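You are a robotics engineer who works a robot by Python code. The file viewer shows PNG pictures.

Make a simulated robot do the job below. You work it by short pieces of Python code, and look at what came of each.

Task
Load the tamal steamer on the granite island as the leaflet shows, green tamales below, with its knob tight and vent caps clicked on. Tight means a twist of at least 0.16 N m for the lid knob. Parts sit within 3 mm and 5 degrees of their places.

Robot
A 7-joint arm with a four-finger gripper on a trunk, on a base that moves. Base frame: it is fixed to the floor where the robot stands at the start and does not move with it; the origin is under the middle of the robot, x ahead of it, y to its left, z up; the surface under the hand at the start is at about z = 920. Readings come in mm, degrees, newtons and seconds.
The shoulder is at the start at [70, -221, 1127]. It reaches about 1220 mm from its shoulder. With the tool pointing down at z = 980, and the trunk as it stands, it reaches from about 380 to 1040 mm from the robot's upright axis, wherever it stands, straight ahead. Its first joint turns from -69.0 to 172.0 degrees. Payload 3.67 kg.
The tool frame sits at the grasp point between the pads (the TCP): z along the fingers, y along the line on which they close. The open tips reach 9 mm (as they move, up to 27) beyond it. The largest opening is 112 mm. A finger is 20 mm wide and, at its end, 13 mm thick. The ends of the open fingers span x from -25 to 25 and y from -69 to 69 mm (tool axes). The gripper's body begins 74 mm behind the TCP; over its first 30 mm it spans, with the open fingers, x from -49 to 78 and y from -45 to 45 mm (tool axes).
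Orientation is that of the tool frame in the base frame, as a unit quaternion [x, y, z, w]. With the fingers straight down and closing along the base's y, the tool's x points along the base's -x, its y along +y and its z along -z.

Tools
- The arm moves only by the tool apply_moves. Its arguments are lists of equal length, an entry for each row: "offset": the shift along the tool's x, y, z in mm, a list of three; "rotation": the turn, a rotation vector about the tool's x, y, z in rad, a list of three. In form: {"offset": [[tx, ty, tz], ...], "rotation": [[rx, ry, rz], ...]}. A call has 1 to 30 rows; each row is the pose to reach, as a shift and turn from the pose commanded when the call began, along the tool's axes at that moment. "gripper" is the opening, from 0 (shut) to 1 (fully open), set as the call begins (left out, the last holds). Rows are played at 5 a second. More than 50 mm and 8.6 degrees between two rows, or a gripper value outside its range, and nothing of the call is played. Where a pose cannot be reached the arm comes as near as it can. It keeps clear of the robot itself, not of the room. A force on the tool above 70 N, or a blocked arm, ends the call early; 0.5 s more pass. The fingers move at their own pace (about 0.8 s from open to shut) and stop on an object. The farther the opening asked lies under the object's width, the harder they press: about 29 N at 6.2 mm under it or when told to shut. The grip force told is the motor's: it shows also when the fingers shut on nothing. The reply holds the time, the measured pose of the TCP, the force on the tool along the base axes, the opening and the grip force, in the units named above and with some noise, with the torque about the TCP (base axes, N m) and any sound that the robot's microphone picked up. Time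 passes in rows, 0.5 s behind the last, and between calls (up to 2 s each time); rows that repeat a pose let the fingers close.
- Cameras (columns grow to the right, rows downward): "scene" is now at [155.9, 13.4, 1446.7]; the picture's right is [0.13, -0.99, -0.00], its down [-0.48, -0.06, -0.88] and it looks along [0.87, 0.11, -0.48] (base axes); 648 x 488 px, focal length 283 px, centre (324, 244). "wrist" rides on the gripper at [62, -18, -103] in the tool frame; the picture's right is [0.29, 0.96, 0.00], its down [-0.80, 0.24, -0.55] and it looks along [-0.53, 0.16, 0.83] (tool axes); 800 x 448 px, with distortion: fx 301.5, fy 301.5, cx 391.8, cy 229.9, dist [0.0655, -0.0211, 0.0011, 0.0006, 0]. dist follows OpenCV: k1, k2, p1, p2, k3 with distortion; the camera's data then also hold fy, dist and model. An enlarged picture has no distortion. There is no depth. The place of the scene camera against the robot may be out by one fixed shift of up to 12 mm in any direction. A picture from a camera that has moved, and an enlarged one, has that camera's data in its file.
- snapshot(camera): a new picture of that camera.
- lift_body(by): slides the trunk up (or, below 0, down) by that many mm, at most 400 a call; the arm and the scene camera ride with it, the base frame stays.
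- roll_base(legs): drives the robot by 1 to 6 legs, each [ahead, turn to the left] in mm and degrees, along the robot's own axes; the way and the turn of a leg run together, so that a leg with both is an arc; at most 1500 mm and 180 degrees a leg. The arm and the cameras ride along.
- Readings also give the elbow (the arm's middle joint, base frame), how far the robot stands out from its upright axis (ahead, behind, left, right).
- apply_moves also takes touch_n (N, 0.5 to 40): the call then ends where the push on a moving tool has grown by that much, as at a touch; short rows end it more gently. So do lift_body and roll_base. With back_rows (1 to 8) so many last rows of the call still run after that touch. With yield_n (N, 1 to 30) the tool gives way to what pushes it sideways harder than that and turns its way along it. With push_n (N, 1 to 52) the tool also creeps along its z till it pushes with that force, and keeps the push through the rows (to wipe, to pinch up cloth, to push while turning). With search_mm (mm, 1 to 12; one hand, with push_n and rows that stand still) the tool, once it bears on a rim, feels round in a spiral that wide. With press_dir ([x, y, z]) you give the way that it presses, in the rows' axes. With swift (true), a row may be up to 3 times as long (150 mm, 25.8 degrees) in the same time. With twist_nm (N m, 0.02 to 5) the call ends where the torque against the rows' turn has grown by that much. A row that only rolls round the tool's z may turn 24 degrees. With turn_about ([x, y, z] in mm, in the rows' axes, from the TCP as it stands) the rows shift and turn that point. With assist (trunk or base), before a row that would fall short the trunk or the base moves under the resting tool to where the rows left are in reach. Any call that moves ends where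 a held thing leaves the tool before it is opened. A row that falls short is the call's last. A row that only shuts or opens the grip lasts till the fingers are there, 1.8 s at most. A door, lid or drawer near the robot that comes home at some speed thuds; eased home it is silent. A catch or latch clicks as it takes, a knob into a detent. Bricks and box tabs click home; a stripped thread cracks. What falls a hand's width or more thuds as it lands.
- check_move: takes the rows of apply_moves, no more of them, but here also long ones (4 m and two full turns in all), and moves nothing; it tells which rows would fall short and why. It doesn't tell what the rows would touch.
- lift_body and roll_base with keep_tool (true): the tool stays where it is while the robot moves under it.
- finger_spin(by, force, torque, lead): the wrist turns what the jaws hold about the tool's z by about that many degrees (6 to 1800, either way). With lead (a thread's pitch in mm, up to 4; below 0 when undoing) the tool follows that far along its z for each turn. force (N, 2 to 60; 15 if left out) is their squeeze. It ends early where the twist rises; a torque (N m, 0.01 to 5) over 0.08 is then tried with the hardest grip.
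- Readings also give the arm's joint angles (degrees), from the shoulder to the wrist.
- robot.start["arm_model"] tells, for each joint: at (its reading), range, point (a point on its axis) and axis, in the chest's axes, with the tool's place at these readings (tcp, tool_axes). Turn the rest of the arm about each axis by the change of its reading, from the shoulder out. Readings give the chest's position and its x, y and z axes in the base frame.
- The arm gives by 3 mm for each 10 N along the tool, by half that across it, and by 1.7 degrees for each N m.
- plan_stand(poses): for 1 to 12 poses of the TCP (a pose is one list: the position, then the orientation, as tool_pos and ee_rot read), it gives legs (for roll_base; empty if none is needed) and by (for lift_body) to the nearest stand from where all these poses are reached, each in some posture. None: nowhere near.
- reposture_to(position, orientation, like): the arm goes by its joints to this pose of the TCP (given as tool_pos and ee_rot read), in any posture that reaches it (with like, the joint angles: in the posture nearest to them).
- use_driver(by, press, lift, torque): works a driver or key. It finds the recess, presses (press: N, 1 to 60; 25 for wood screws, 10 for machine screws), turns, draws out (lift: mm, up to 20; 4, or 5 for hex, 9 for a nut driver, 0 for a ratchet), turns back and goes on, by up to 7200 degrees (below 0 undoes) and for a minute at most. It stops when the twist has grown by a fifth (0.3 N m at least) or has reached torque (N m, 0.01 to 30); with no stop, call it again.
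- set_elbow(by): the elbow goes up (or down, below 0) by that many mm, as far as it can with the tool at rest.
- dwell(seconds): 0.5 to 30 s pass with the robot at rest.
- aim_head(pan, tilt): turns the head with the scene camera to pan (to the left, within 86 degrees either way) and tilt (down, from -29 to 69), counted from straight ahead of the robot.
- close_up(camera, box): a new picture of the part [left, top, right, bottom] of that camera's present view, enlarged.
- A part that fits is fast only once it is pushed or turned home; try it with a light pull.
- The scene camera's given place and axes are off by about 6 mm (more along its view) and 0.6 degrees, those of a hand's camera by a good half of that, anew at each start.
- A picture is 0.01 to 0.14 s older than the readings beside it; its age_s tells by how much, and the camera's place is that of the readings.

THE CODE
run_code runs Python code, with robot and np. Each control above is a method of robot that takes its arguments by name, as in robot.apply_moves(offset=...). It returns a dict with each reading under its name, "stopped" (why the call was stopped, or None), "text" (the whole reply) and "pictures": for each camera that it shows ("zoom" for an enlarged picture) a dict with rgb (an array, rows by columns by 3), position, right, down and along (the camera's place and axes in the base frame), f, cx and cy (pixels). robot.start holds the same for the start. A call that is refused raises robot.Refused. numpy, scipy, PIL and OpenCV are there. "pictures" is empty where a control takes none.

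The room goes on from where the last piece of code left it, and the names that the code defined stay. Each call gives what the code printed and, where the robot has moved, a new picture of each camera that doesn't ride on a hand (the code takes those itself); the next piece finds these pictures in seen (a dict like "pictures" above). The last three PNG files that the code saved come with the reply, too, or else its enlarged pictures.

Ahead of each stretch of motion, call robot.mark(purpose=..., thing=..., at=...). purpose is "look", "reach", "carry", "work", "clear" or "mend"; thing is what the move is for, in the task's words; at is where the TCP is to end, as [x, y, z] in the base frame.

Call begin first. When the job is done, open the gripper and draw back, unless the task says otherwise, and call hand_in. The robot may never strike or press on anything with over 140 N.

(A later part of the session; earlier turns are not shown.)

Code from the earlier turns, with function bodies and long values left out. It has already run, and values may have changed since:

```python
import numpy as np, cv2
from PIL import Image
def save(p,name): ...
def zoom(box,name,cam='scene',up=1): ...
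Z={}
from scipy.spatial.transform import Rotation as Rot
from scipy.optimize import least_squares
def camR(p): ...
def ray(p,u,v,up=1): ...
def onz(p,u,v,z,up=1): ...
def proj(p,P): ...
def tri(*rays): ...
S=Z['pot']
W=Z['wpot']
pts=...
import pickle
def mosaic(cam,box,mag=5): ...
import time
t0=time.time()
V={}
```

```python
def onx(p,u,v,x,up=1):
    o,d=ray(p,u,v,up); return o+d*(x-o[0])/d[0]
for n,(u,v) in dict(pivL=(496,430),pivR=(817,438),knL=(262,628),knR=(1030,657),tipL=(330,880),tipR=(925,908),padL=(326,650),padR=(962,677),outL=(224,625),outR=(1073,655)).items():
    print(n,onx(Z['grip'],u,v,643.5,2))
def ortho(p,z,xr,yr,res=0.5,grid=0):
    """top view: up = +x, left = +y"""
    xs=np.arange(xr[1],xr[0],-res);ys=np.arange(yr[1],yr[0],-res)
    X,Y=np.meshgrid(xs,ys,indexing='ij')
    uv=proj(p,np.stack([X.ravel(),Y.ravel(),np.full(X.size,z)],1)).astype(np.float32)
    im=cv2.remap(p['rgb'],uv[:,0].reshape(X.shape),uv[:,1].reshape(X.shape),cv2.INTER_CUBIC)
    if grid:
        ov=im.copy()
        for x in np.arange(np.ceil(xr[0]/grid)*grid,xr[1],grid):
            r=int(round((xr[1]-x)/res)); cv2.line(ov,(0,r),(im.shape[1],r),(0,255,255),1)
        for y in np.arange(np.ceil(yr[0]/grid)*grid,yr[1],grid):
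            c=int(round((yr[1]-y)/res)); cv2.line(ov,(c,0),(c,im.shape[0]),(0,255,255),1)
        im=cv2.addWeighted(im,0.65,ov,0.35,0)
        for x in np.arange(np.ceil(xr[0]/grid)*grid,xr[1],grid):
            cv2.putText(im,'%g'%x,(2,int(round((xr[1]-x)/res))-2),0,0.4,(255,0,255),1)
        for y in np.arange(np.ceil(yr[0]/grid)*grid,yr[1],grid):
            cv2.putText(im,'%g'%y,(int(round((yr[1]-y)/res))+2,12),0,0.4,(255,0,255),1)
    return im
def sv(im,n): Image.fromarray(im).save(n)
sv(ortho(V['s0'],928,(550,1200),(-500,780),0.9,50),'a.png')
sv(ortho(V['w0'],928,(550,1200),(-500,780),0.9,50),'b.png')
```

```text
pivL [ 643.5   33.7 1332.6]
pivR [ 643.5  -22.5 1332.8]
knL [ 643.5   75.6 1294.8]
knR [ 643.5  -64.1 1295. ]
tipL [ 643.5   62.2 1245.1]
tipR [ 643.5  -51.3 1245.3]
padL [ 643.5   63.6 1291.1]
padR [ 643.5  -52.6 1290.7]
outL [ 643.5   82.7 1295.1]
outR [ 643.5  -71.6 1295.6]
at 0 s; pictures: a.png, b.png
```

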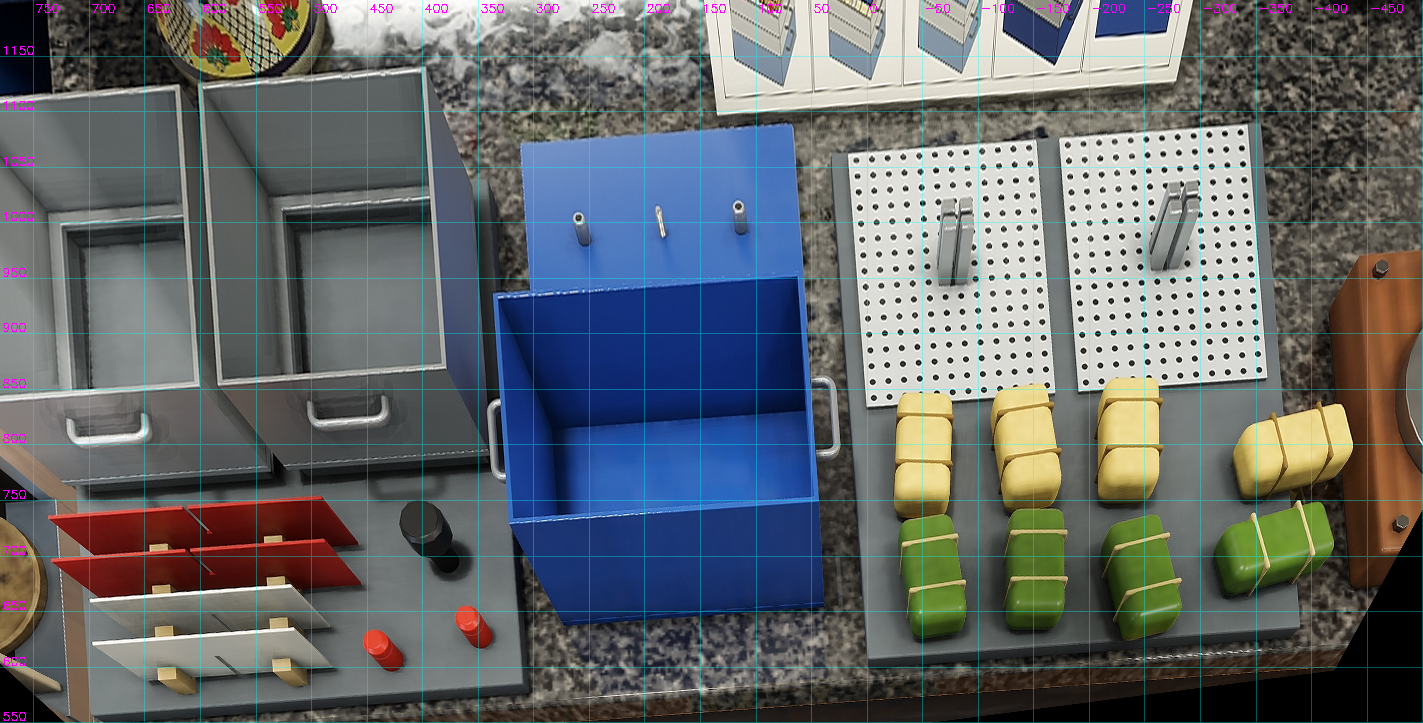

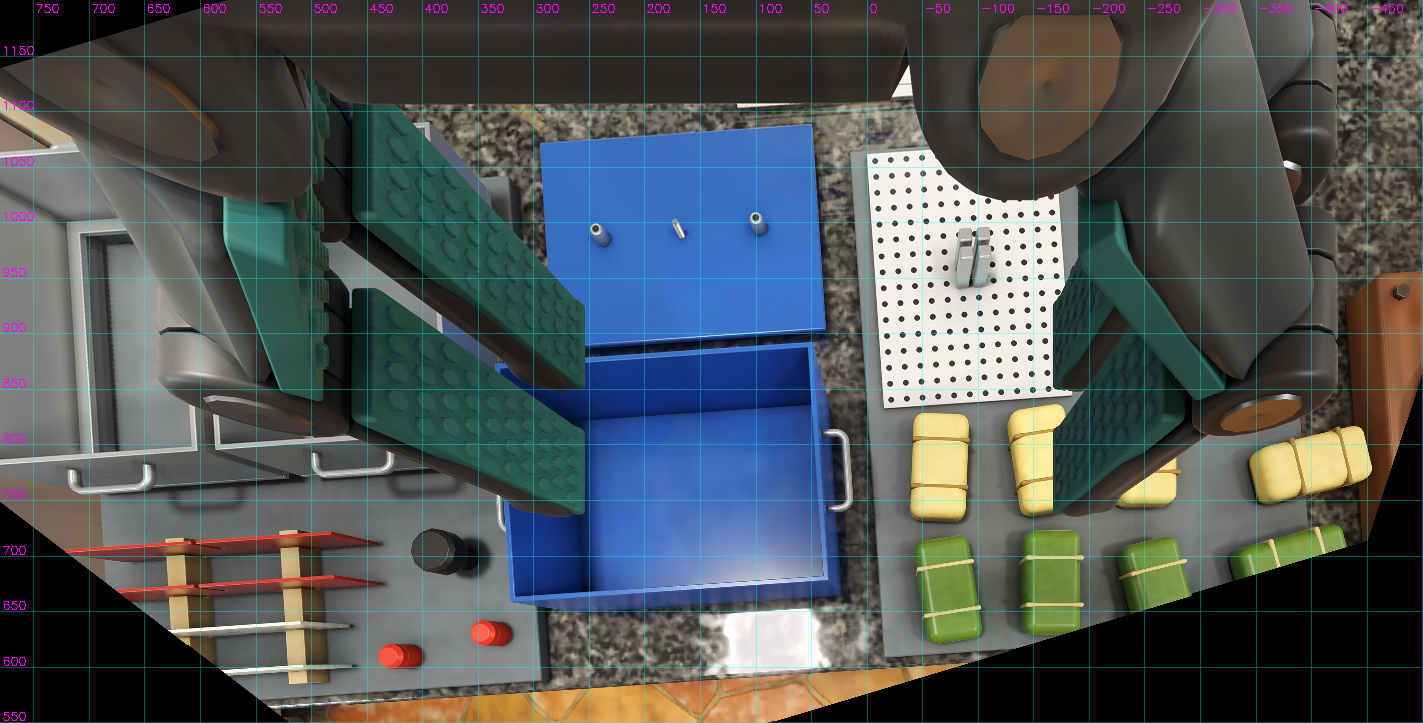

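```python
R0=Rot.from_quat([0,1,0,0])
def Ry(psi): return Rot.from_euler('z',psi,degrees=True)*R0
def pose(x,y,z,psi): return [x,y,z]+[float(a) for a in Ry(psi).as_quat()]
P=[pose(895,340,985,4),pose(885,535,985,4),pose(705,520,970,94),pose(600,530,970,94),pose(995,170,965,4),pose(965,-285,965,4),pose(690,-370,965,94),pose(670,-70,965,4),pose(670,-250,965,4),pose(750,160,1200,94),pose(750,160,1200,4),pose(885,535,1120,4)]
print(robot.plan_stand(poses=P)['text'])
am=robot.start['arm_model']
def fk(q):
    T=np.eye(4);pts=[]
    for i in range(7):
        a=np.array(am['axis'][i]);a=a/np.linalg.norm(a);p=np.array(am['point'][i])
        pts.append((T@np.r_[p,1])[:3])
        Rr=Rot.from_rotvec(a*np.radians(q[i]-am['at'][i])).as_matrix();M=np.eye(4);M[:3,:3]=Rr;M[:3,3]=p-Rr@p;T=T@M
    return (T@np.r_[am['tcp'],1])[:3],T[:3,:3]@np.array(am['tool_axes']).T,pts
rng=np.array(am['range'])
def ik(pos,Rm,stand,q0=None,cz=1127):
    bx,by,h=stand;Rb=Rot.from_euler('z',h,degrees=True).as_matrix()
    p=Rb.T@(np.array(pos)-[bx,by,cz]);Rt=Rb.T@Rm
    q0=np.array(am['at'] if q0 is None else q0)
    def f(q):
        a,b,_=fk(q);return np.r_[a-p,Rot.from_matrix(b@Rt.T).as_rotvec()*300,(q-q0)*0.01]
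    s=least_squares(f,np.clip(q0,rng[:,0]+.1,rng[:,1]-.1),bounds=(rng[:,0],rng[:,1]))
    return s.x,np.linalg.norm(s.fun[:6])
for st in [(167,29,20),(150,300,0),(170,150,10)]:
    print(st)
    for p in P:
        q,e=ik(p[:3],Rot.from_quat(p[3:]).as_matrix(),st);print('  ',p[:3],q,round(e,1),fk(q)[2][3])
```

```text
legs: [[0.0, 53.1], [375.0, 0.0], [0.0, -53.1]]
by: 0.0
(167, 29, 20)
   [895, 340, 985] [139.5 -13.2  15.4  87.8  -0.3 -50.   36.4] 0.0 [424.  -92.7 360.4]
   [885, 535, 985] [127.1 -23.   20.8  60.   -4.  -63.8  48.2] 0.0 [468.3  -6.2 258.3]
   [705, 520, 970] [135.6 -17.4  41.   85.3 -22.1 -52.4 -19.1] 0.0 [431.8 -43.1 330.2]
   [600, 530, 970] [141.1 -20.9  46.6  92.1 -20.7 -48.8 -11.7] 0.0 [388.3 -10.8 355.1]
   [995, 170, 965] [136.8   0.2   8.1  89.5  -7.6 -47.9  26.9] 0.0 [ 452.  -217.7  354.6]
   [965, -285, 965] [153.8  29.5 -17.2 104.3 -25.2 -43.3   5.2] 0.0 [ 298.4 -486.7  386.2]
   [690, -370, 965] [ 170.    16.6  -46.8  136.2   -9.1  -25.1 -114.6] 0.0 [ 179.5 -395.7  479. ]
   [670, -70, 965] [165.7   4.5  -5.3 144.   -8.  -21.9  17.1] 3.4 [ 233.2 -265.   493.2]
   [670, -250, 965] [170.   11.7 -32.4 144.  -11.6 -21.9  -7.2] 1.4 [ 187.7 -345.7  492.4]
   [750, 160, 1200] [161.8  19.3  35.  112.5 -28.6 -65.6 -30.6] 0.0 [ 253.6 -373.2  463.7]
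   [750, 160, 1200] [170.    3.8  20.1 112.5  -8.1 -59.6  39.4] 0.0 [ 193.8 -243.3  506. ]
   [885, 535, 1120] [133.4 -23.   19.9  54.    0.3 -75.3  45.9] 0.0 [437.5  -6.7 300.9]
(150, 300, 0)
   [895, 340, 985] [142.4  -9.6  20.1  95.3  -6.8 -46.5  22.4] 0.0 [ 408.8 -122.1  383.5]
   [885, 535, 985] [139.  -23.   26.7  80.6  -2.2 -53.5  31.9] 0.0 [404.   -3.  335.4]
   [705, 520, 970] [141.5  -9.5  48.  106.3 -32.2 -44.9 -25.4] 0.0 [ 405.3 -108.6  382.9]
   [600, 530, 970] [147.3 -11.3  53.9 115.9 -31.9 -39.9 -16.3] 0.0 [360.2 -90.1 412.7]
   [995, 170, 965] [134.4   2.2  12.9  85.8 -13.9 -50.4  12.5] 0.0 [ 466.4 -233.2  338.3]
   [965, -285, 965] [136.   32.6  -0.6  76.4 -26.8 -57.5 -13.2] 0.0 [ 400.5 -501.5  289.7]
   [690, -370, 965] [ 170.    44.   -26.5  107.3  -44.8  -49.5 -101.5] 0.0 [ 164.9 -594.4  351.6]
   [670, -70, 965] [162.7  18.8 -10.9 131.6 -29.  -30.4   5.1] 0.0 [ 250.1 -395.2  457.3]
   [670, -250, 965] [166.8  31.2 -25.  120.5 -35.5 -38.3  -8.5] 0.0 [ 201.9 -503.7  417.9]
   [750, 160, 1200] [161.   27.2  34.5 113.3 -35.3 -69.3 -50.6] 0.0 [ 251.8 -440.5  436.6]
   [750, 160, 1200] [170.    9.2  16.7 113.3 -13.4 -60.3  17.9] 0.0 [ 193.6 -294.4  501.2]
   [885, 535, 1120] [146.4 -20.9  27.9  75.7   0.2 -65.3  30.3] 0.0 [362.2 -19.5 381.6]
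(170, 150, 10)
   [895, 340, 985] [142.6 -13.   19.   93.7  -2.2 -47.1  30.4] 0.0 [403.4 -92.7 379.5]
   [885, 535, 985] [133.9 -23.   27.1  72.2  -5.9 -57.8  43.8] 0.0 [432.3  -2.8 304.4]
   [705, 520, 970] [139.9 -15.2  46.4  96.6 -26.3 -47.9 -20.5] 0.0 [408.  -59.5 362.3]
   [600, 530, 970] [145.6 -18.   52.6 104.3 -25.2 -43.8 -12.4] 0.0 [362.4 -33.2 388.4]
   [995, 170, 965] [137.2   0.1  11.   90.8 -10.2 -47.5  21. ] 0.0 [ 449.2 -214.9  357.6]
   [965, -285, 965] [148.   31.5 -10.2  95.4 -27.3 -48.3  -1.7] 0.0 [ 333.  -498.7  354.4]
   [690, -370, 965] [ 170.    25.   -41.3  125.8  -22.1  -31.8 -110.9] 0.0 [ 176.8 -462.7  449.6]
   [670, -70, 965] [165.7  10.5  -8.4 141.9 -20.2 -23.6  13.7] 0.0 [ 231.1 -321.1  485.7]
   [670, -250, 965] [170.   19.3 -31.3 136.2 -24.4 -27.   -6.8] 0.0 [ 184.5 -411.1  471.9]
   [750, 160, 1200] [162.4  22.9  36.4 115.4 -31.4 -66.7 -37.9] 0.0 [ 244.8 -403.9  455.9]
   [750, 160, 1200] [170.   10.4  23.8 115.4 -15.5 -60.4  36.1] 0.0 [ 191.9 -300.8  500.6]
   [885, 535, 1120] [141.7 -23.   25.9  67.    0.3 -69.2  40. ] 0.0 [388.3  -3.4 350.6]
at 0 s; pictures: scene
```

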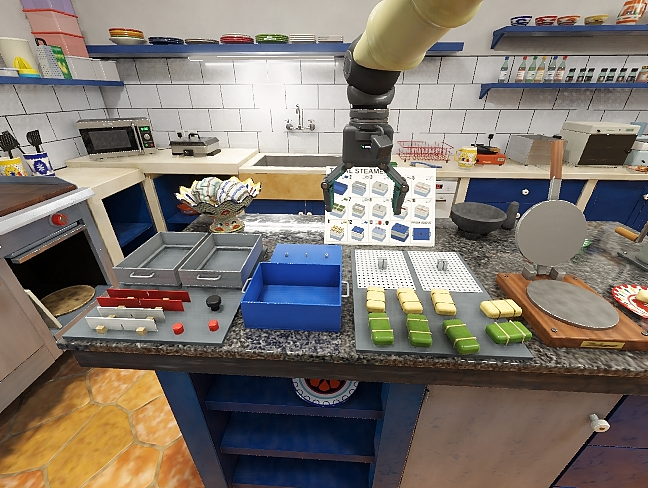

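```python
robot.mark(purpose='reach',thing='first steamer tier',at=[860,335,1257])
r=robot.roll_base(legs=[[0,57.6],[355,0],[0,-55]]); print(r['text'])
robot.mark(purpose='look',thing='steamer parts on the island',at=r['tool_pos'])
r=robot.aim_head(pan=-14,tilt=44); print(r['text'])
last=r
w=robot.snapshot(camera='wrist'); save(w['pictures']['wrist'],'w.png'); print(w['text']); print(w['pictures']['wrist']['position'])
```

```text
time_s: 7.5
tool_pos: [859.6, 307.1, 1258.2]
ee_rot: [-0.015, 1.0, 0.0, 0.0]
force: [0.0, 0.4, -0.1]
torque: [0.01, 0.01, 0.0]
width: 111.7
grasp_force: 0.1
joint angles: [164.4, -2.2, 22.0, 95.8, -4.1, -69.0, 23.3]
elbow: [440.5, 116.7, 1615.0]
trunk travel left (down, up): [-575.0, 265.0]
robot x, y, heading: [192.2, 295.2, 2.2]
stands out: [728.0, 280.0, 300.0, 300.0]
chest position: [192.0, 296.5, 1126.6]
chest axes: [[0.9995, 0.0307, -0.0001], [-0.0307, 0.9995, 0.0003], [0.0001, -0.0003, 1.0]]
head pan, tilt: [7.4, 28.8]
time_s: 8.8
tool_pos: [858.9, 308.3, 1257.2]
ee_rot: [-0.016, 1.0, -0.001, 0.0]
force: [-0.2, -0.4, 0.0]
torque: [0.0, -0.04, 0.03]
width: 111.7
grasp_force: 0.0
joint angles: [164.4, -2.2, 22.0, 95.8, -4.1, -69.0, 23.3]
elbow: [440.5, 116.7, 1615.0]
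trunk travel left (down, up): [-575.0, 265.0]
robot x, y, heading: [192.3, 295.2, 2.2]
stands out: [728.0, 280.0, 300.0, 300.0]
chest position: [192.0, 296.7, 1126.6]
chest axes: [[0.9995, 0.0313, -0.0001], [-0.0313, 0.9995, 0.0002], [0.0001, -0.0002, 1.0]]
head pan, tilt: [-14.1, 43.9]
taken
[ 799.   288.4 1362.2]
at 9 s; pictures: scene, w.png
```

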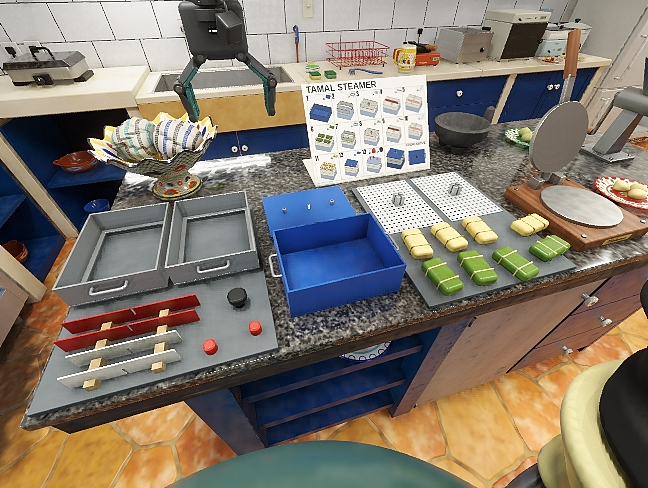

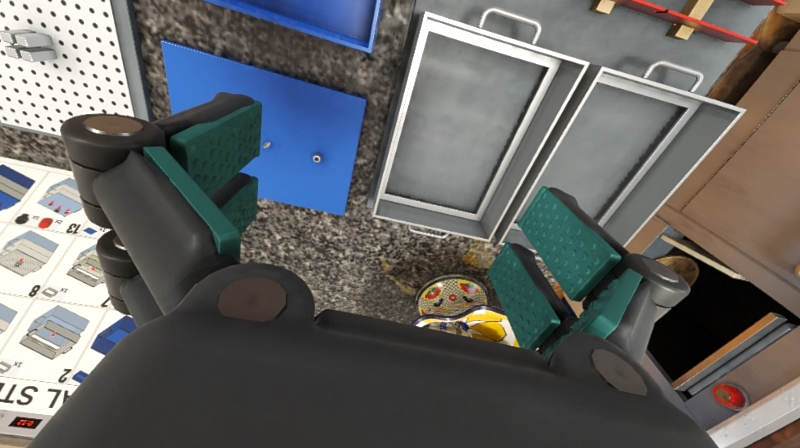

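```python
for i in range(4):
    w=robot.snapshot(camera='wrist'); print(w.keys() if i==0 else '',w['pictures']['wrist']['position'],w.get('tool_pos'),w['pictures']['wrist']['along']*100, w['pictures']['wrist']['right']*100)
V['s1']=mosaic('scene',[20,0,600,430],5)
V['w1']=mosaic('wrist',[0,0,800,330],4)
pickle.dump(V,open('V.pkl','wb'))
print(V['w1']['position'],V['s1']['position'],seen['scene']['position'])
zoom([300,75,435,185],'a.png',up=2)
zoom([350,85,430,150],'b.png',up=2)
zoom([40,180,280,400],'c.png',up=2)
```

```text
dict_keys(['stopped', 'text', 'taken', 'pictures']) [ 799.   288.4 1362.2] None [ 52.5  17.7 -83.2] [-31.9  94.8   0. ]
 [ 799.   288.4 1362.2] None [ 52.5  17.7 -83.2] [-31.9  94.8   0. ]
 [ 799.   288.4 1362.2] None [ 52.5  17.7 -83.2] [-31.9  94.8   0. ]
 [ 799.   288.4 1362.2] None [ 52.5  17.7 -83.2] [-31.9  94.8   0. ]
[ 799.   288.4 1362.2] [ 335.3  277.5 1420.1] [ 335.3  277.5 1420.1]
at 9 s; pictures: a.png, b.png, c.png
```

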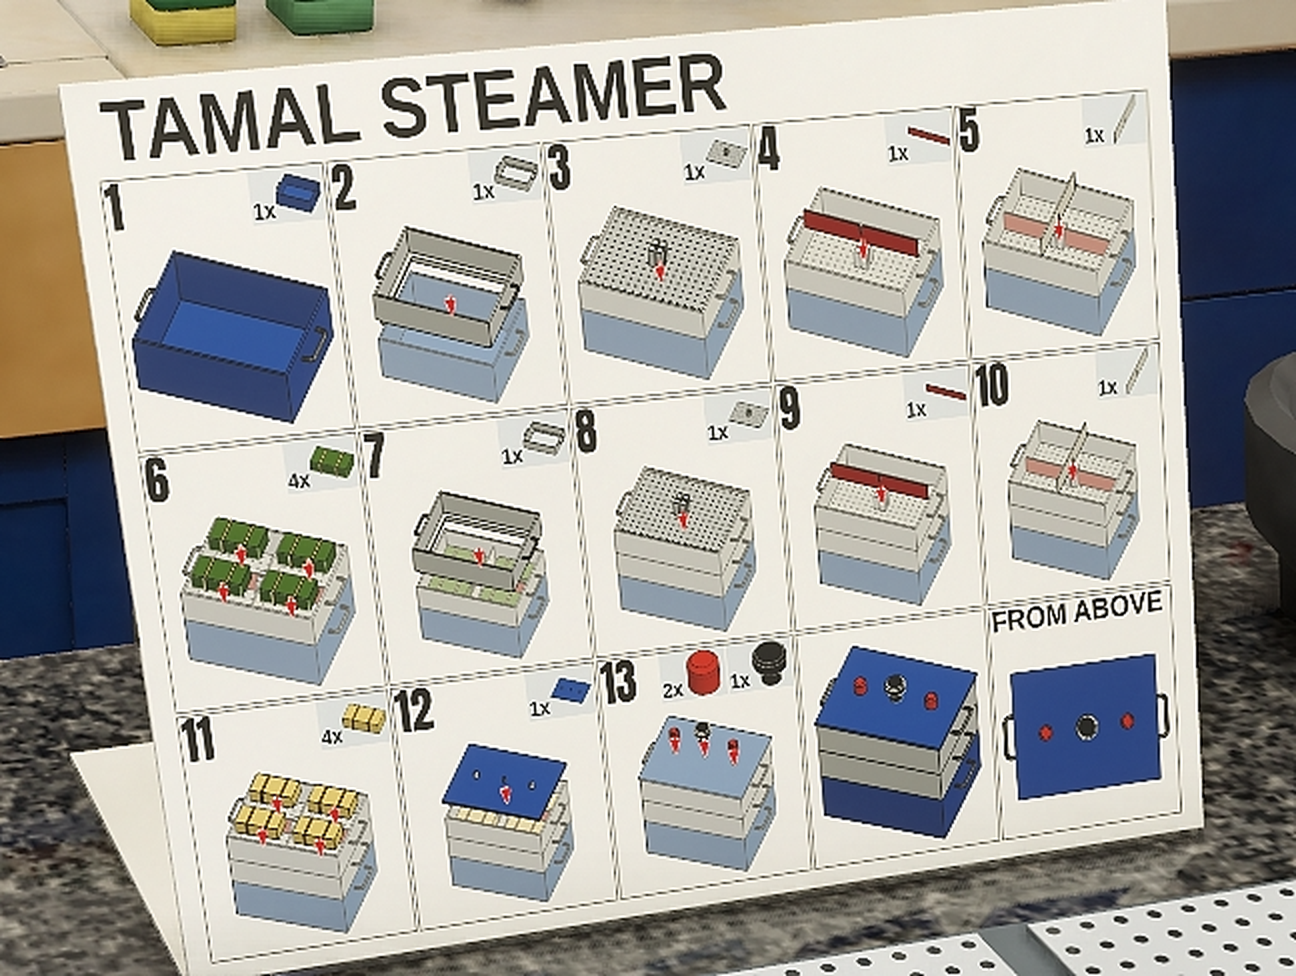

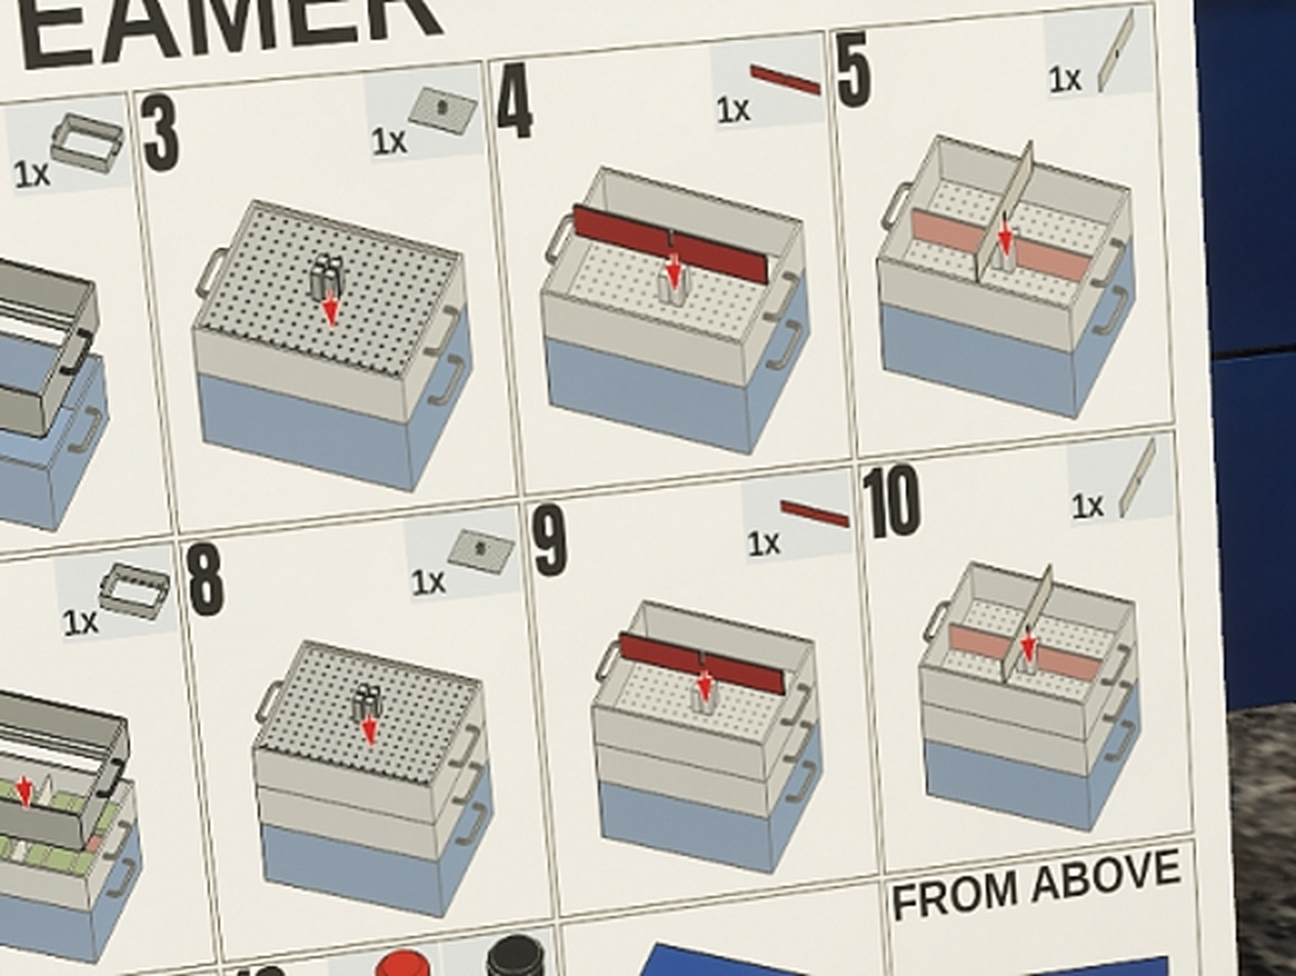

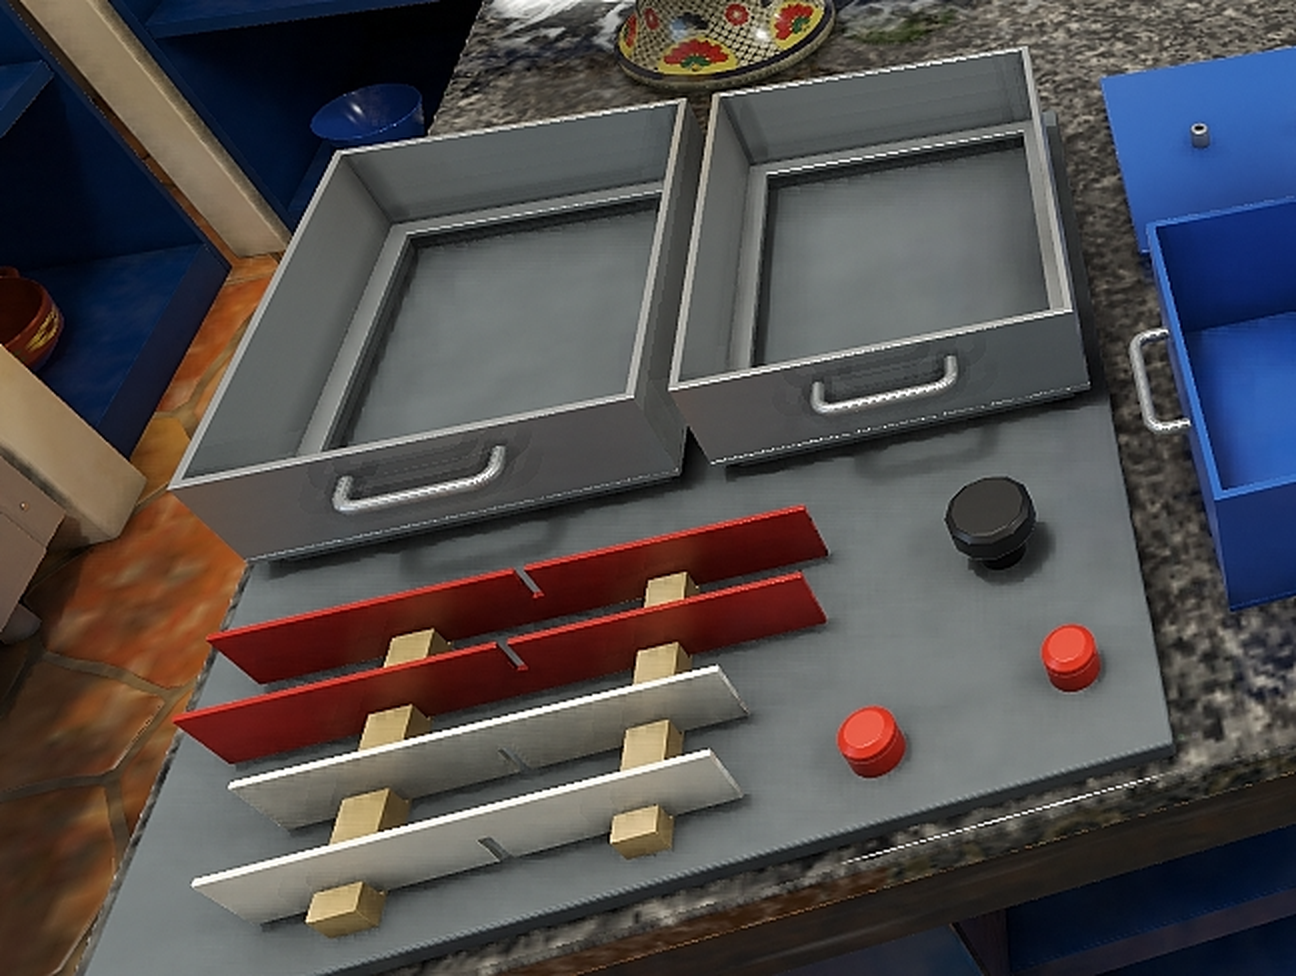

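```python
sv(ortho(V['s1'],920,(550,1300),(-500,780),0.9,50),'a.png')
sv(ortho(V['w1'],920,(550,1300),(-500,780),0.9,50),'b.png')
sv(cv2.resize(V['w1']['rgb'],None,fx=.5,fy=.5,interpolation=cv2.INTER_AREA),'c.png')
```

```text
at 9 s; pictures: a.png, b.png, c.png
```

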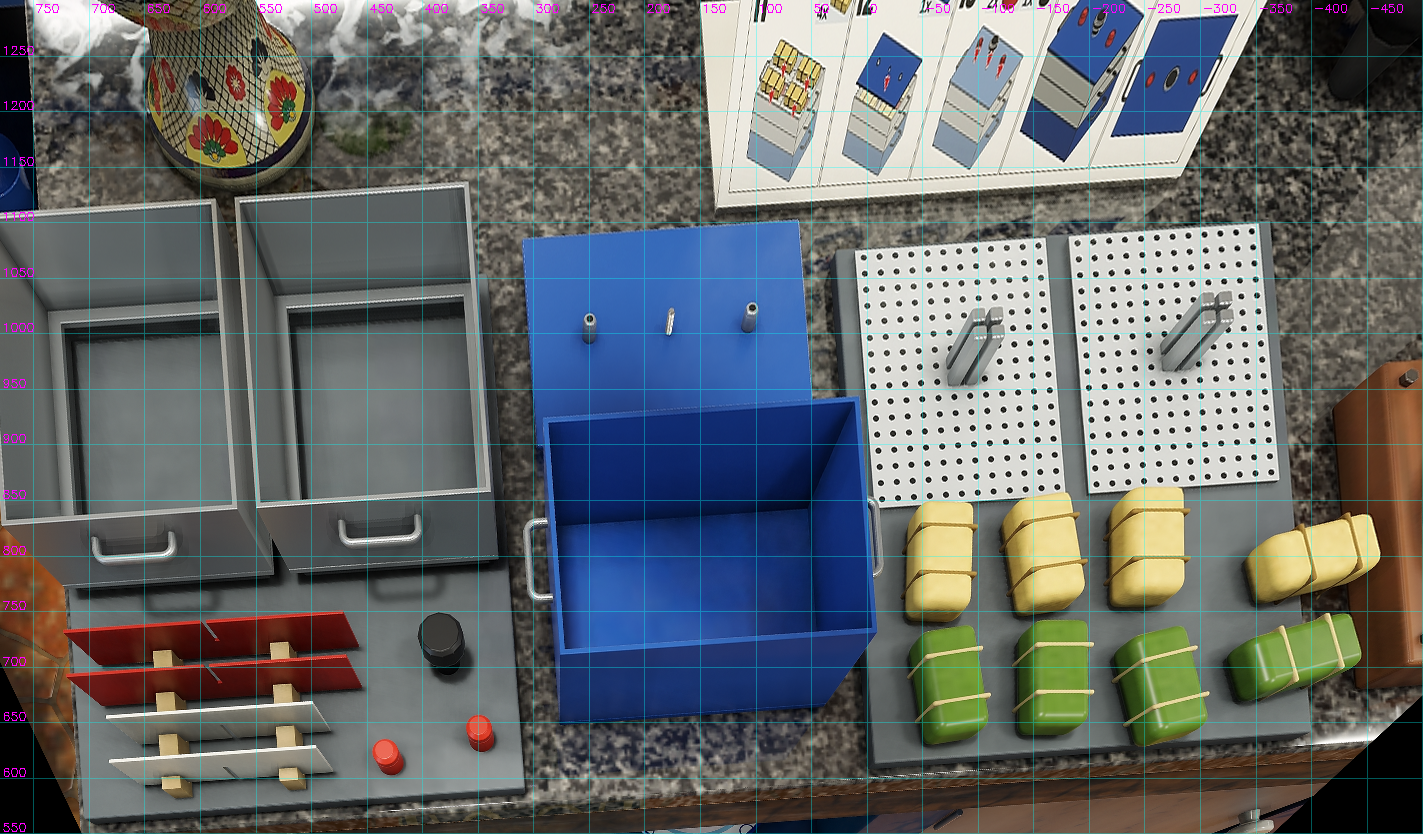

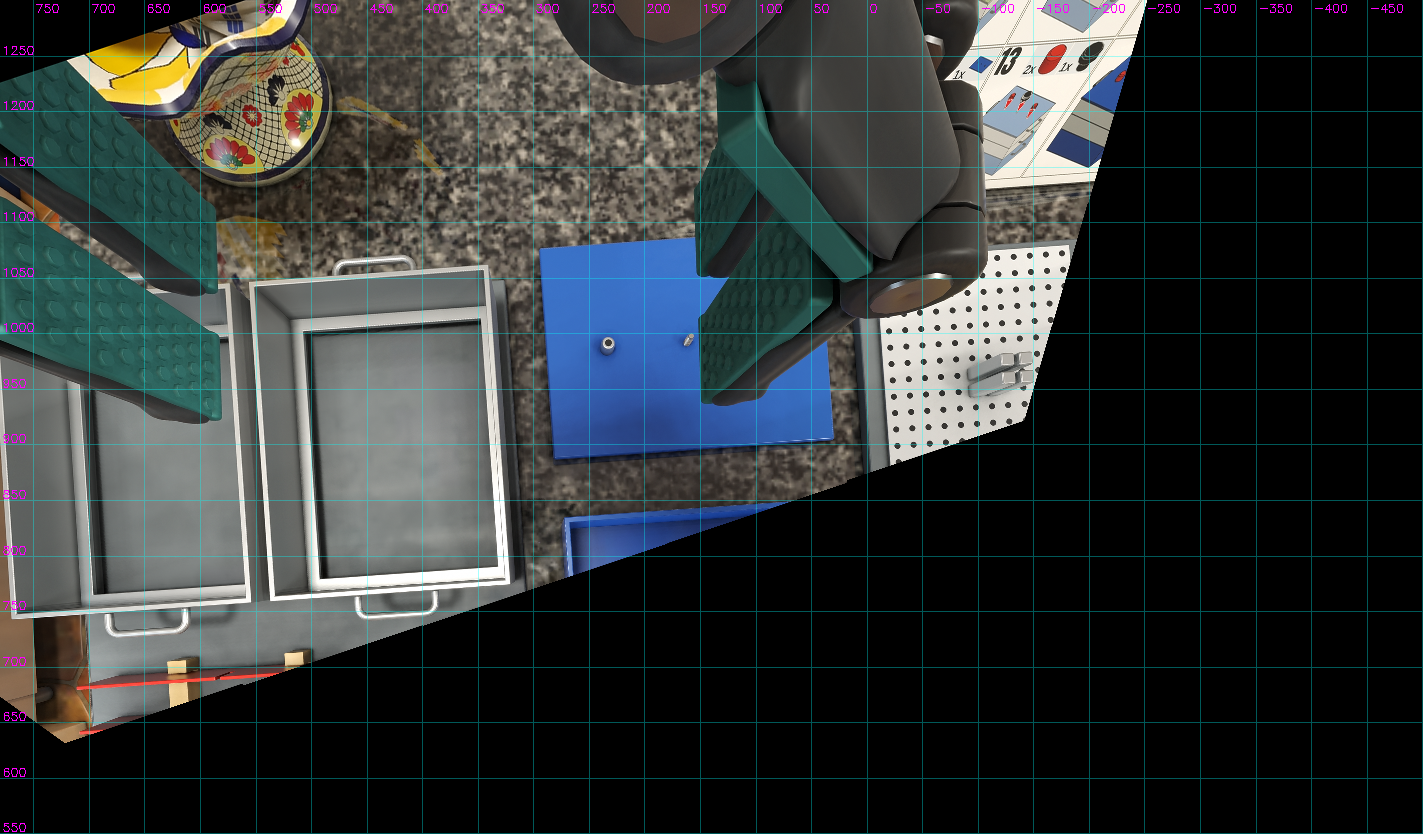

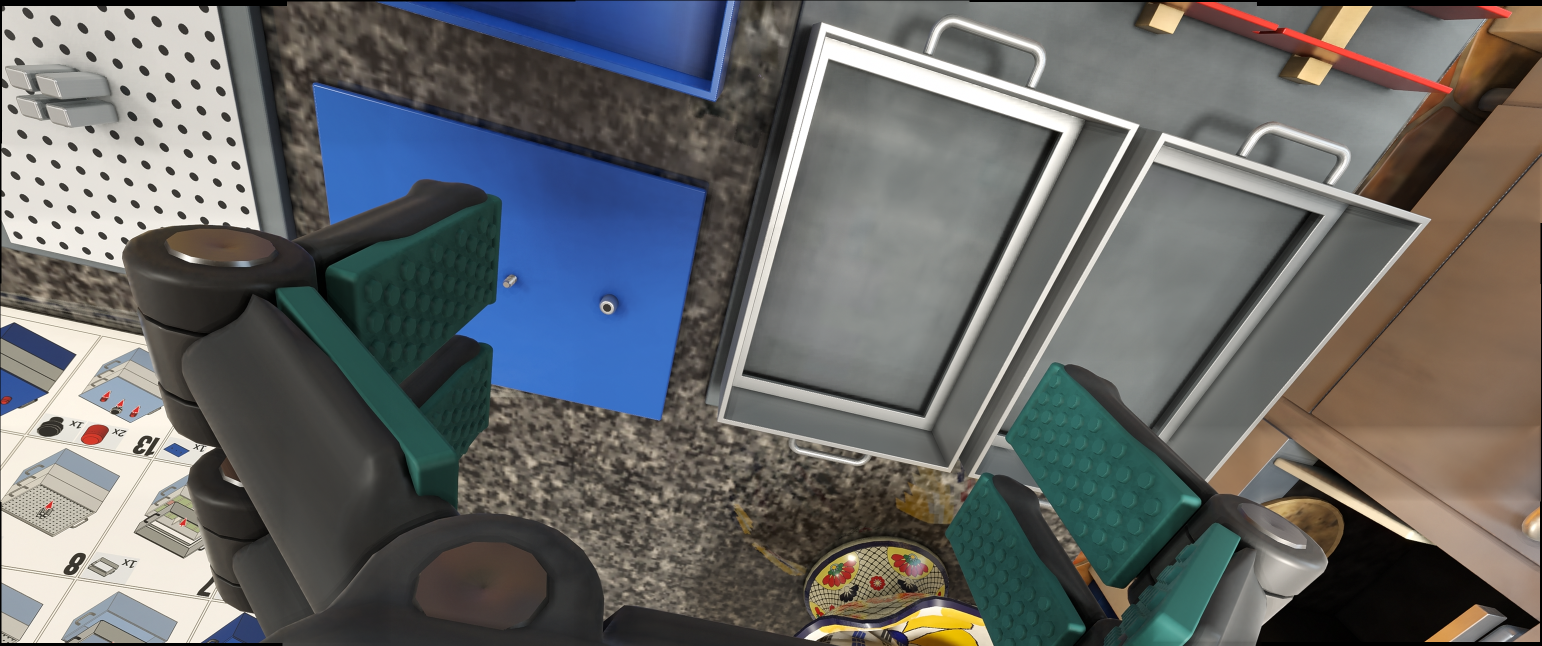

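```python
Z['s1l']=zoom([40,180,280,400],'c.png',up=2)
def toV(view,p,u,v,up=1):
    o,d=ray(p,u,v,up); return proj(V[view],np.array(V[view]['position'])+d*500)[0]
def fromortho(view,c,r,z=920,x1=1300,y1=780,res=0.9): return proj(V[view],[x1-r*res,y1-c*res,z])[0]
obs=[]  # (object,corner,view,uv)
def add(view,conv,d):
    for k,uv in d.items(): obs.append((k,view,np.array(conv(*uv))))
add('s0',lambda u,v:toV('s0',Z['pot'],u,v,1.6),{'pot.NR':(846,524),'pot.NL':(97,498),'pot.FR':(849,219),'pot.FL':(242,200),'lid.FR':(851,76),'lid.FL':(371,63)})
add('s0',lambda u,v:toV('s0',Z['tier'],u,v,1.8),{'t2.NL':(52,488),'t2.FL':(384,232),'t2.NR':(481,502),'t2.FR':(729,239),'t1.NL':(517,502),'t1.NR':(957,516),'t1.FL':(757,240),'t1.FR':(1107,249)})
add('s0',lambda u,v:toV('s0',Z['racks'],u,v,1.6),{'r1.NL':(89,463),'r1.FL':(68,199),'r1.FR':(392,207),'r1.NR':(490,475),'r2.FL':(431,208),'r2.FR':(762,217),'r2.NL':(541,478),'r2.NR':(952,491)})
add('w0',lambda u,v:toV('w0',Z['wpot'],u,v,1.6),{'pot.NR':(465,91),'pot.NL':(969,212),'pot.FR':(375,431),'lid.FR':(305,633),'lid.FL':(603,678),'lid.NR':(350,443),'r1.NL':(297,326),'r1.FL':(247,596)})
add('w0',lambda u,v:toV('w0',Z['wdiv'],u,v,1.6),{'t2.NL':(1250,483),'t2.FL':(990,686),'t2.NR':(1022,439),'t1.NL':(1003,435)})
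add('s1',lambda u,v:toV('s1',Z['s1l'],u,v,2),{'t2.NL':(168,488),'t2.NR':(634,398),'t2.FL':(336,151),'t2.FR':(686,100),'t1.NL':(669,386),'t1.NR':(1072,311),'t1.FL':(713,93),'t1.FR':(1027,47),'lid.FL':(1102,78),'pot.FL':(1147,224),'pot.NL':(1217,499)})
add('s1',lambda u,v:fromortho('s1',u,v),{'pot.FR':(859,397),'pot.NR':(877,631),'lid.FR':(799,220),'r1.FL':(855,251),'r1.FR':(1046,238),'r2.FL':(1068,236),'r2.FR':(1258,223),'r2.NR':(1279,481),'r2.NL':(1089,494)})
add('w1',lambda u,v:(2*u+.5,2*v+.5),{'t1.NR':(822,24),'t1.NL':(1139,125),'t1.FR':(719,421),'t1.FL':(950,471),'t2.NR':(1163,134),'t2.NL':(1430,219),'t2.FR':(969,474),'lid.NR':(314,85),'lid.NL':(706,192),'lid.FL':(660,420),'pot.FL':(716,100)})
# parameters
Pm=dict(L=244.,W=184.,rL=230.,rW=170.,lidL=244.,lidW=184.,zpot=1000.,zt=985.,zr=930.,zlid=928.)
for o,(x,y,a) in dict(pot=(745,152,3.6),lid=(988,168,3.6),t1=(890,425,3.6),t2=(878,622,3.6),r1=(950,-92,3.6),r2=(962,-280,3.6)).items():
    Pm[o+'x'],Pm[o+'y'],Pm[o+'a']=x,y,a
prior={}
for c,(st,sr) in dict(scene=(9,0.5),wrist=(2.5,0.3)).items():
    for i in range(6): Pm[f'{c}{i}']=0.;prior[f'{c}{i}']=(0,st if i<3 else sr)
for i in range(3): Pm[f'shift{i}']=0.;prior[f'shift{i}']=(0,7)
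prior['scene0']=(0,4);prior['scene1']=(0,4);prior['scene2']=(0,7)
def addview(v,st=0.7,sr=0.1):
    for i in range(6): Pm[f'{v}_{i}']=0.;prior[f'{v}_{i}']=(0,st if i<3 else sr)
for v in V: addview(v)
def cam(v,P=None):
    P=P or Pm;p=V[v];c=p['cam'];Rm=camR(p)
    t=np.array([P[f'{c}{i}'] for i in range(3)]);w=np.array([P[f'{c}{i}']+P.get(f'{v}_{i}',0) for i in range(3,6)])
    pos=np.array(p['position'])+Rm.T@t+[P.get(f'{v}_{i}',0) for i in range(3)]
    if c=='scene': pos=pos+[P[f'shift{i}'] for i in range(3)]
    R2=Rot.from_rotvec(np.radians(w)).as_matrix().T@Rm
    q=dict(p);q.update(position=pos,right=R2[0],down=R2[1],along=R2[2]);return q
def loc(P,o,lx,ly,z):
    a=np.radians(P[o+'a']);return np.array([P[o+'x']+lx*np.cos(a)-ly*np.sin(a),P[o+'y']+lx*np.sin(a)+ly*np.cos(a),z])
def dims(P,o):
    return {'pot':(P['W'],P['L'],P['zpot']),'lid':(P['lidW'],P['lidL'],P['zlid']),'t1':(P['L'],P['W'],P['zt']),'t2':(P['L'],P['W'],P['zt']),'r1':(P['rL'],P['rW'],P['zr']),'r2':(P['rL'],P['rW'],P['zr'])}[o]
def corner(P,k):
    o,c=k.split('.');dx,dy,z=dims(P,o)
    return loc(P,o,dx/2*(1 if c[0]=='F' else -1),dy/2*(1 if c[1]=='L' else -1),z)
def solve(resf,free,loss='soft_l1',show=True):
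    def f(x):
        P=dict(Pm);P.update(zip(free,x))
        return np.r_[resf(P),[(P[k]-prior[k][0])/prior[k][1] for k in free if k in prior]]
    s=least_squares(f,[Pm[k] for k in free],loss=loss,x_scale='jac')
    Pm.update(zip(free,map(float,s.x)))
    sd=np.sqrt(np.abs(np.diag(np.linalg.pinv(s.jac.T@s.jac))))
    if show: print('  '.join(f'{k}={Pm[k]:.2f}({e:.2f})' for k,e in zip(free,sd)))
    return s
def res_pts(P):
    C={v:cam(v,P) for v in set(o[1] for o in obs)}
    return np.concatenate([(proj(C[v],corner(P,k))[0]-uv)/1.2 for k,v,uv in obs])
s=solve(res_pts,list(Pm))
rr=res_pts(Pm).reshape(-1,2)*1.2
print(np.sqrt((rr**2).mean()))
for o,e in zip(obs,rr):
    if np.linalg.norm(e)>2: print(o[:2],e)
```

```text
L=237.99(0.76)  W=178.22(0.61)  rL=229.68(1.11)  rW=168.66(0.80)  lidL=244.17(0.88)  lidW=183.65(1.02)  zpot=1001.71(2.82)  zt=995.91(2.85)  zr=932.19(3.10)  zlid=932.67(3.00)  potx=748.75(2.59)  poty=152.09(2.70)  pota=4.07(0.16)  lidx=988.38(2.94)  lidy=168.31(2.85)  lida=4.09(0.18)  t1x=893.38(2.81)  t1y=415.28(2.89)  t1a=4.12(0.17)  t2x=879.46(3.00)  t2y=607.97(3.15)  t2a=4.12(0.17)  r1x=953.21(3.12)  r1y=-88.82(2.90)  r1a=3.93(0.20)  r2x=966.90(3.40)  r2y=-277.56(3.18)  r2a=3.96(0.22)  scene0=2.09(3.67)  scene1=2.75(3.82)  scene2=-2.37(4.00)  scene3=0.48(0.11)  scene4=0.19(0.15)  scene5=0.03(0.12)  wrist0=0.75(2.61)  wrist1=0.09(2.42)  wrist2=-0.55(2.51)  wrist3=-0.32(0.12)  wrist4=0.05(0.12)  wrist5=-0.03(0.14)  shift0=3.44(3.78)  shift1=-7.64(4.32)  shift2=-4.60(4.83)  s0_0=0.03(0.68)  s0_1=-0.18(0.69)  s0_2=-0.18(0.68)  s0_3=-0.00(0.08)  s0_4=0.02(0.08)  s0_5=0.02(0.08)  w0_0=-0.12(0.67)  w0_1=0.14(0.69)  w0_2=0.79(0.96)  w0_3=-0.00(0.09)  w0_4=0.03(0.08)  w0_5=0.00(0.08)  s1_0=0.00(0.67)  s1_1=0.12(0.68)  s1_2=0.14(0.67)  s1_3=0.02(0.08)  s1_4=-0.02(0.08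)  s1_5=-0.02(0.08)  w1_0=0.09(0.67)  w1_1=-0.09(0.68)  w1_2=-0.67(0.92)  w1_3=-0.02(0.09)  w1_4=-0.03(0.08)  w1_5=-0.00(0.08)
0.814013026259087
('r1.NR', 's0') [1.4 1.7]
('r2.FR', 's0') [-2.  -0.4]
('t2.NR', 's1') [-1.  -1.8]
('t1.NL', 's1') [0.4 3.6]
('t2.FR', 'w1') [-0.3  2.6]
at 9 s; pictures: c.png
```

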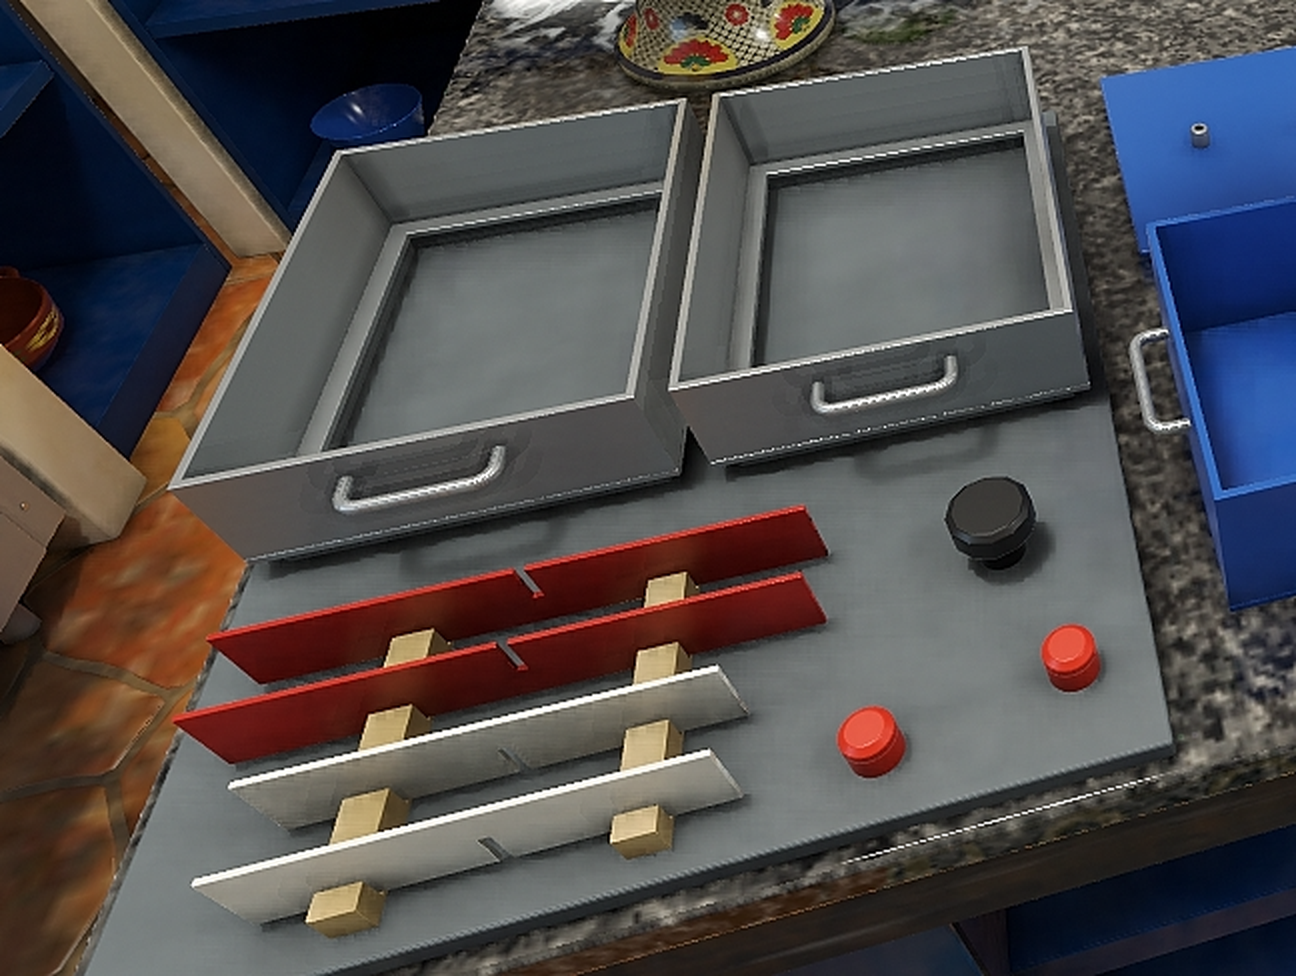

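```python
def crop(v,box,scale=1,name=None,grid=50,draw=None):
    p=V[v] if isinstance(v,str) else v
    l,t,r_,b=[int(a) for a in box];l=max(l,0);t=max(t,0)
    im=cv2.resize(p['rgb'][t:b,l:r_],None,fx=scale,fy=scale,interpolation=cv2.INTER_CUBIC if scale>=1 else cv2.INTER_AREA)
    if draw is not None:
        for poly in draw:
            pts=((np.array(poly)-[l,t]+.5)*scale-.5)
            if len(pts)==1: cv2.drawMarker(im,tuple(int(round(a)) for a in pts[0]),(255,0,255),cv2.MARKER_CROSS,9,1)
            else: cv2.polylines(im,[(pts*16).astype(np.int32)],False,(255,0,255),1,cv2.LINE_AA,4)
    if name: sv(im,name)
    return im
V['w0']['tool']=([669.2,-8.9,1257.0],R0)
def toolpose_from_cam(p):
    # nominal tool pose out of the camera's given pose
    Rt=camR(p).T@Rct; return np.array(p['position'])-Rt@tct,Rt
Rct=camR(V['w0'])@R0.as_matrix()   # tool->cam rotation
print(np.round(Rct,4).tolist())
tct=np.array([62.,-18,-103])
for v in ['w0','w1']: print(toolpose_from_cam(V[v])[0],Rot.from_matrix(toolpose_from_cam(V[v])[1]).as_quat()*100)
def tool2w(v,pt):
    a,b=toolpose_from_cam(V[v]);return a+np.array(pt)@b.T
dr=[]
for sy in (-1,1):
    for x0,x1 in((5,25),(-25,-5)):
        dr.append(proj(cam('w0'),tool2w('w0',[[x0,sy*55.85,-35],[x0,sy*55.85,9],[x1,sy*55.85,9],[x1,sy*55.85,-35]])))
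crop('w0',[520,300,1120,1000],1.5,'a.png',draw=dr)
crop('w0',[1850,680,2550,1400],1.5,'b.png',draw=dr)
```

```text
[[0.287, 0.9579, -0.0001], [-0.7965, 0.2386, -0.5556], [-0.5322, 0.1596, 0.8315]]
[ 669.    -9.3 1256.7] [  0. 100.   0.   0.]
[ 860.2  308.4 1259.1] [ -1.7 100.   -0.   -0.1]
at 9 s; pictures: a.png, b.png
```

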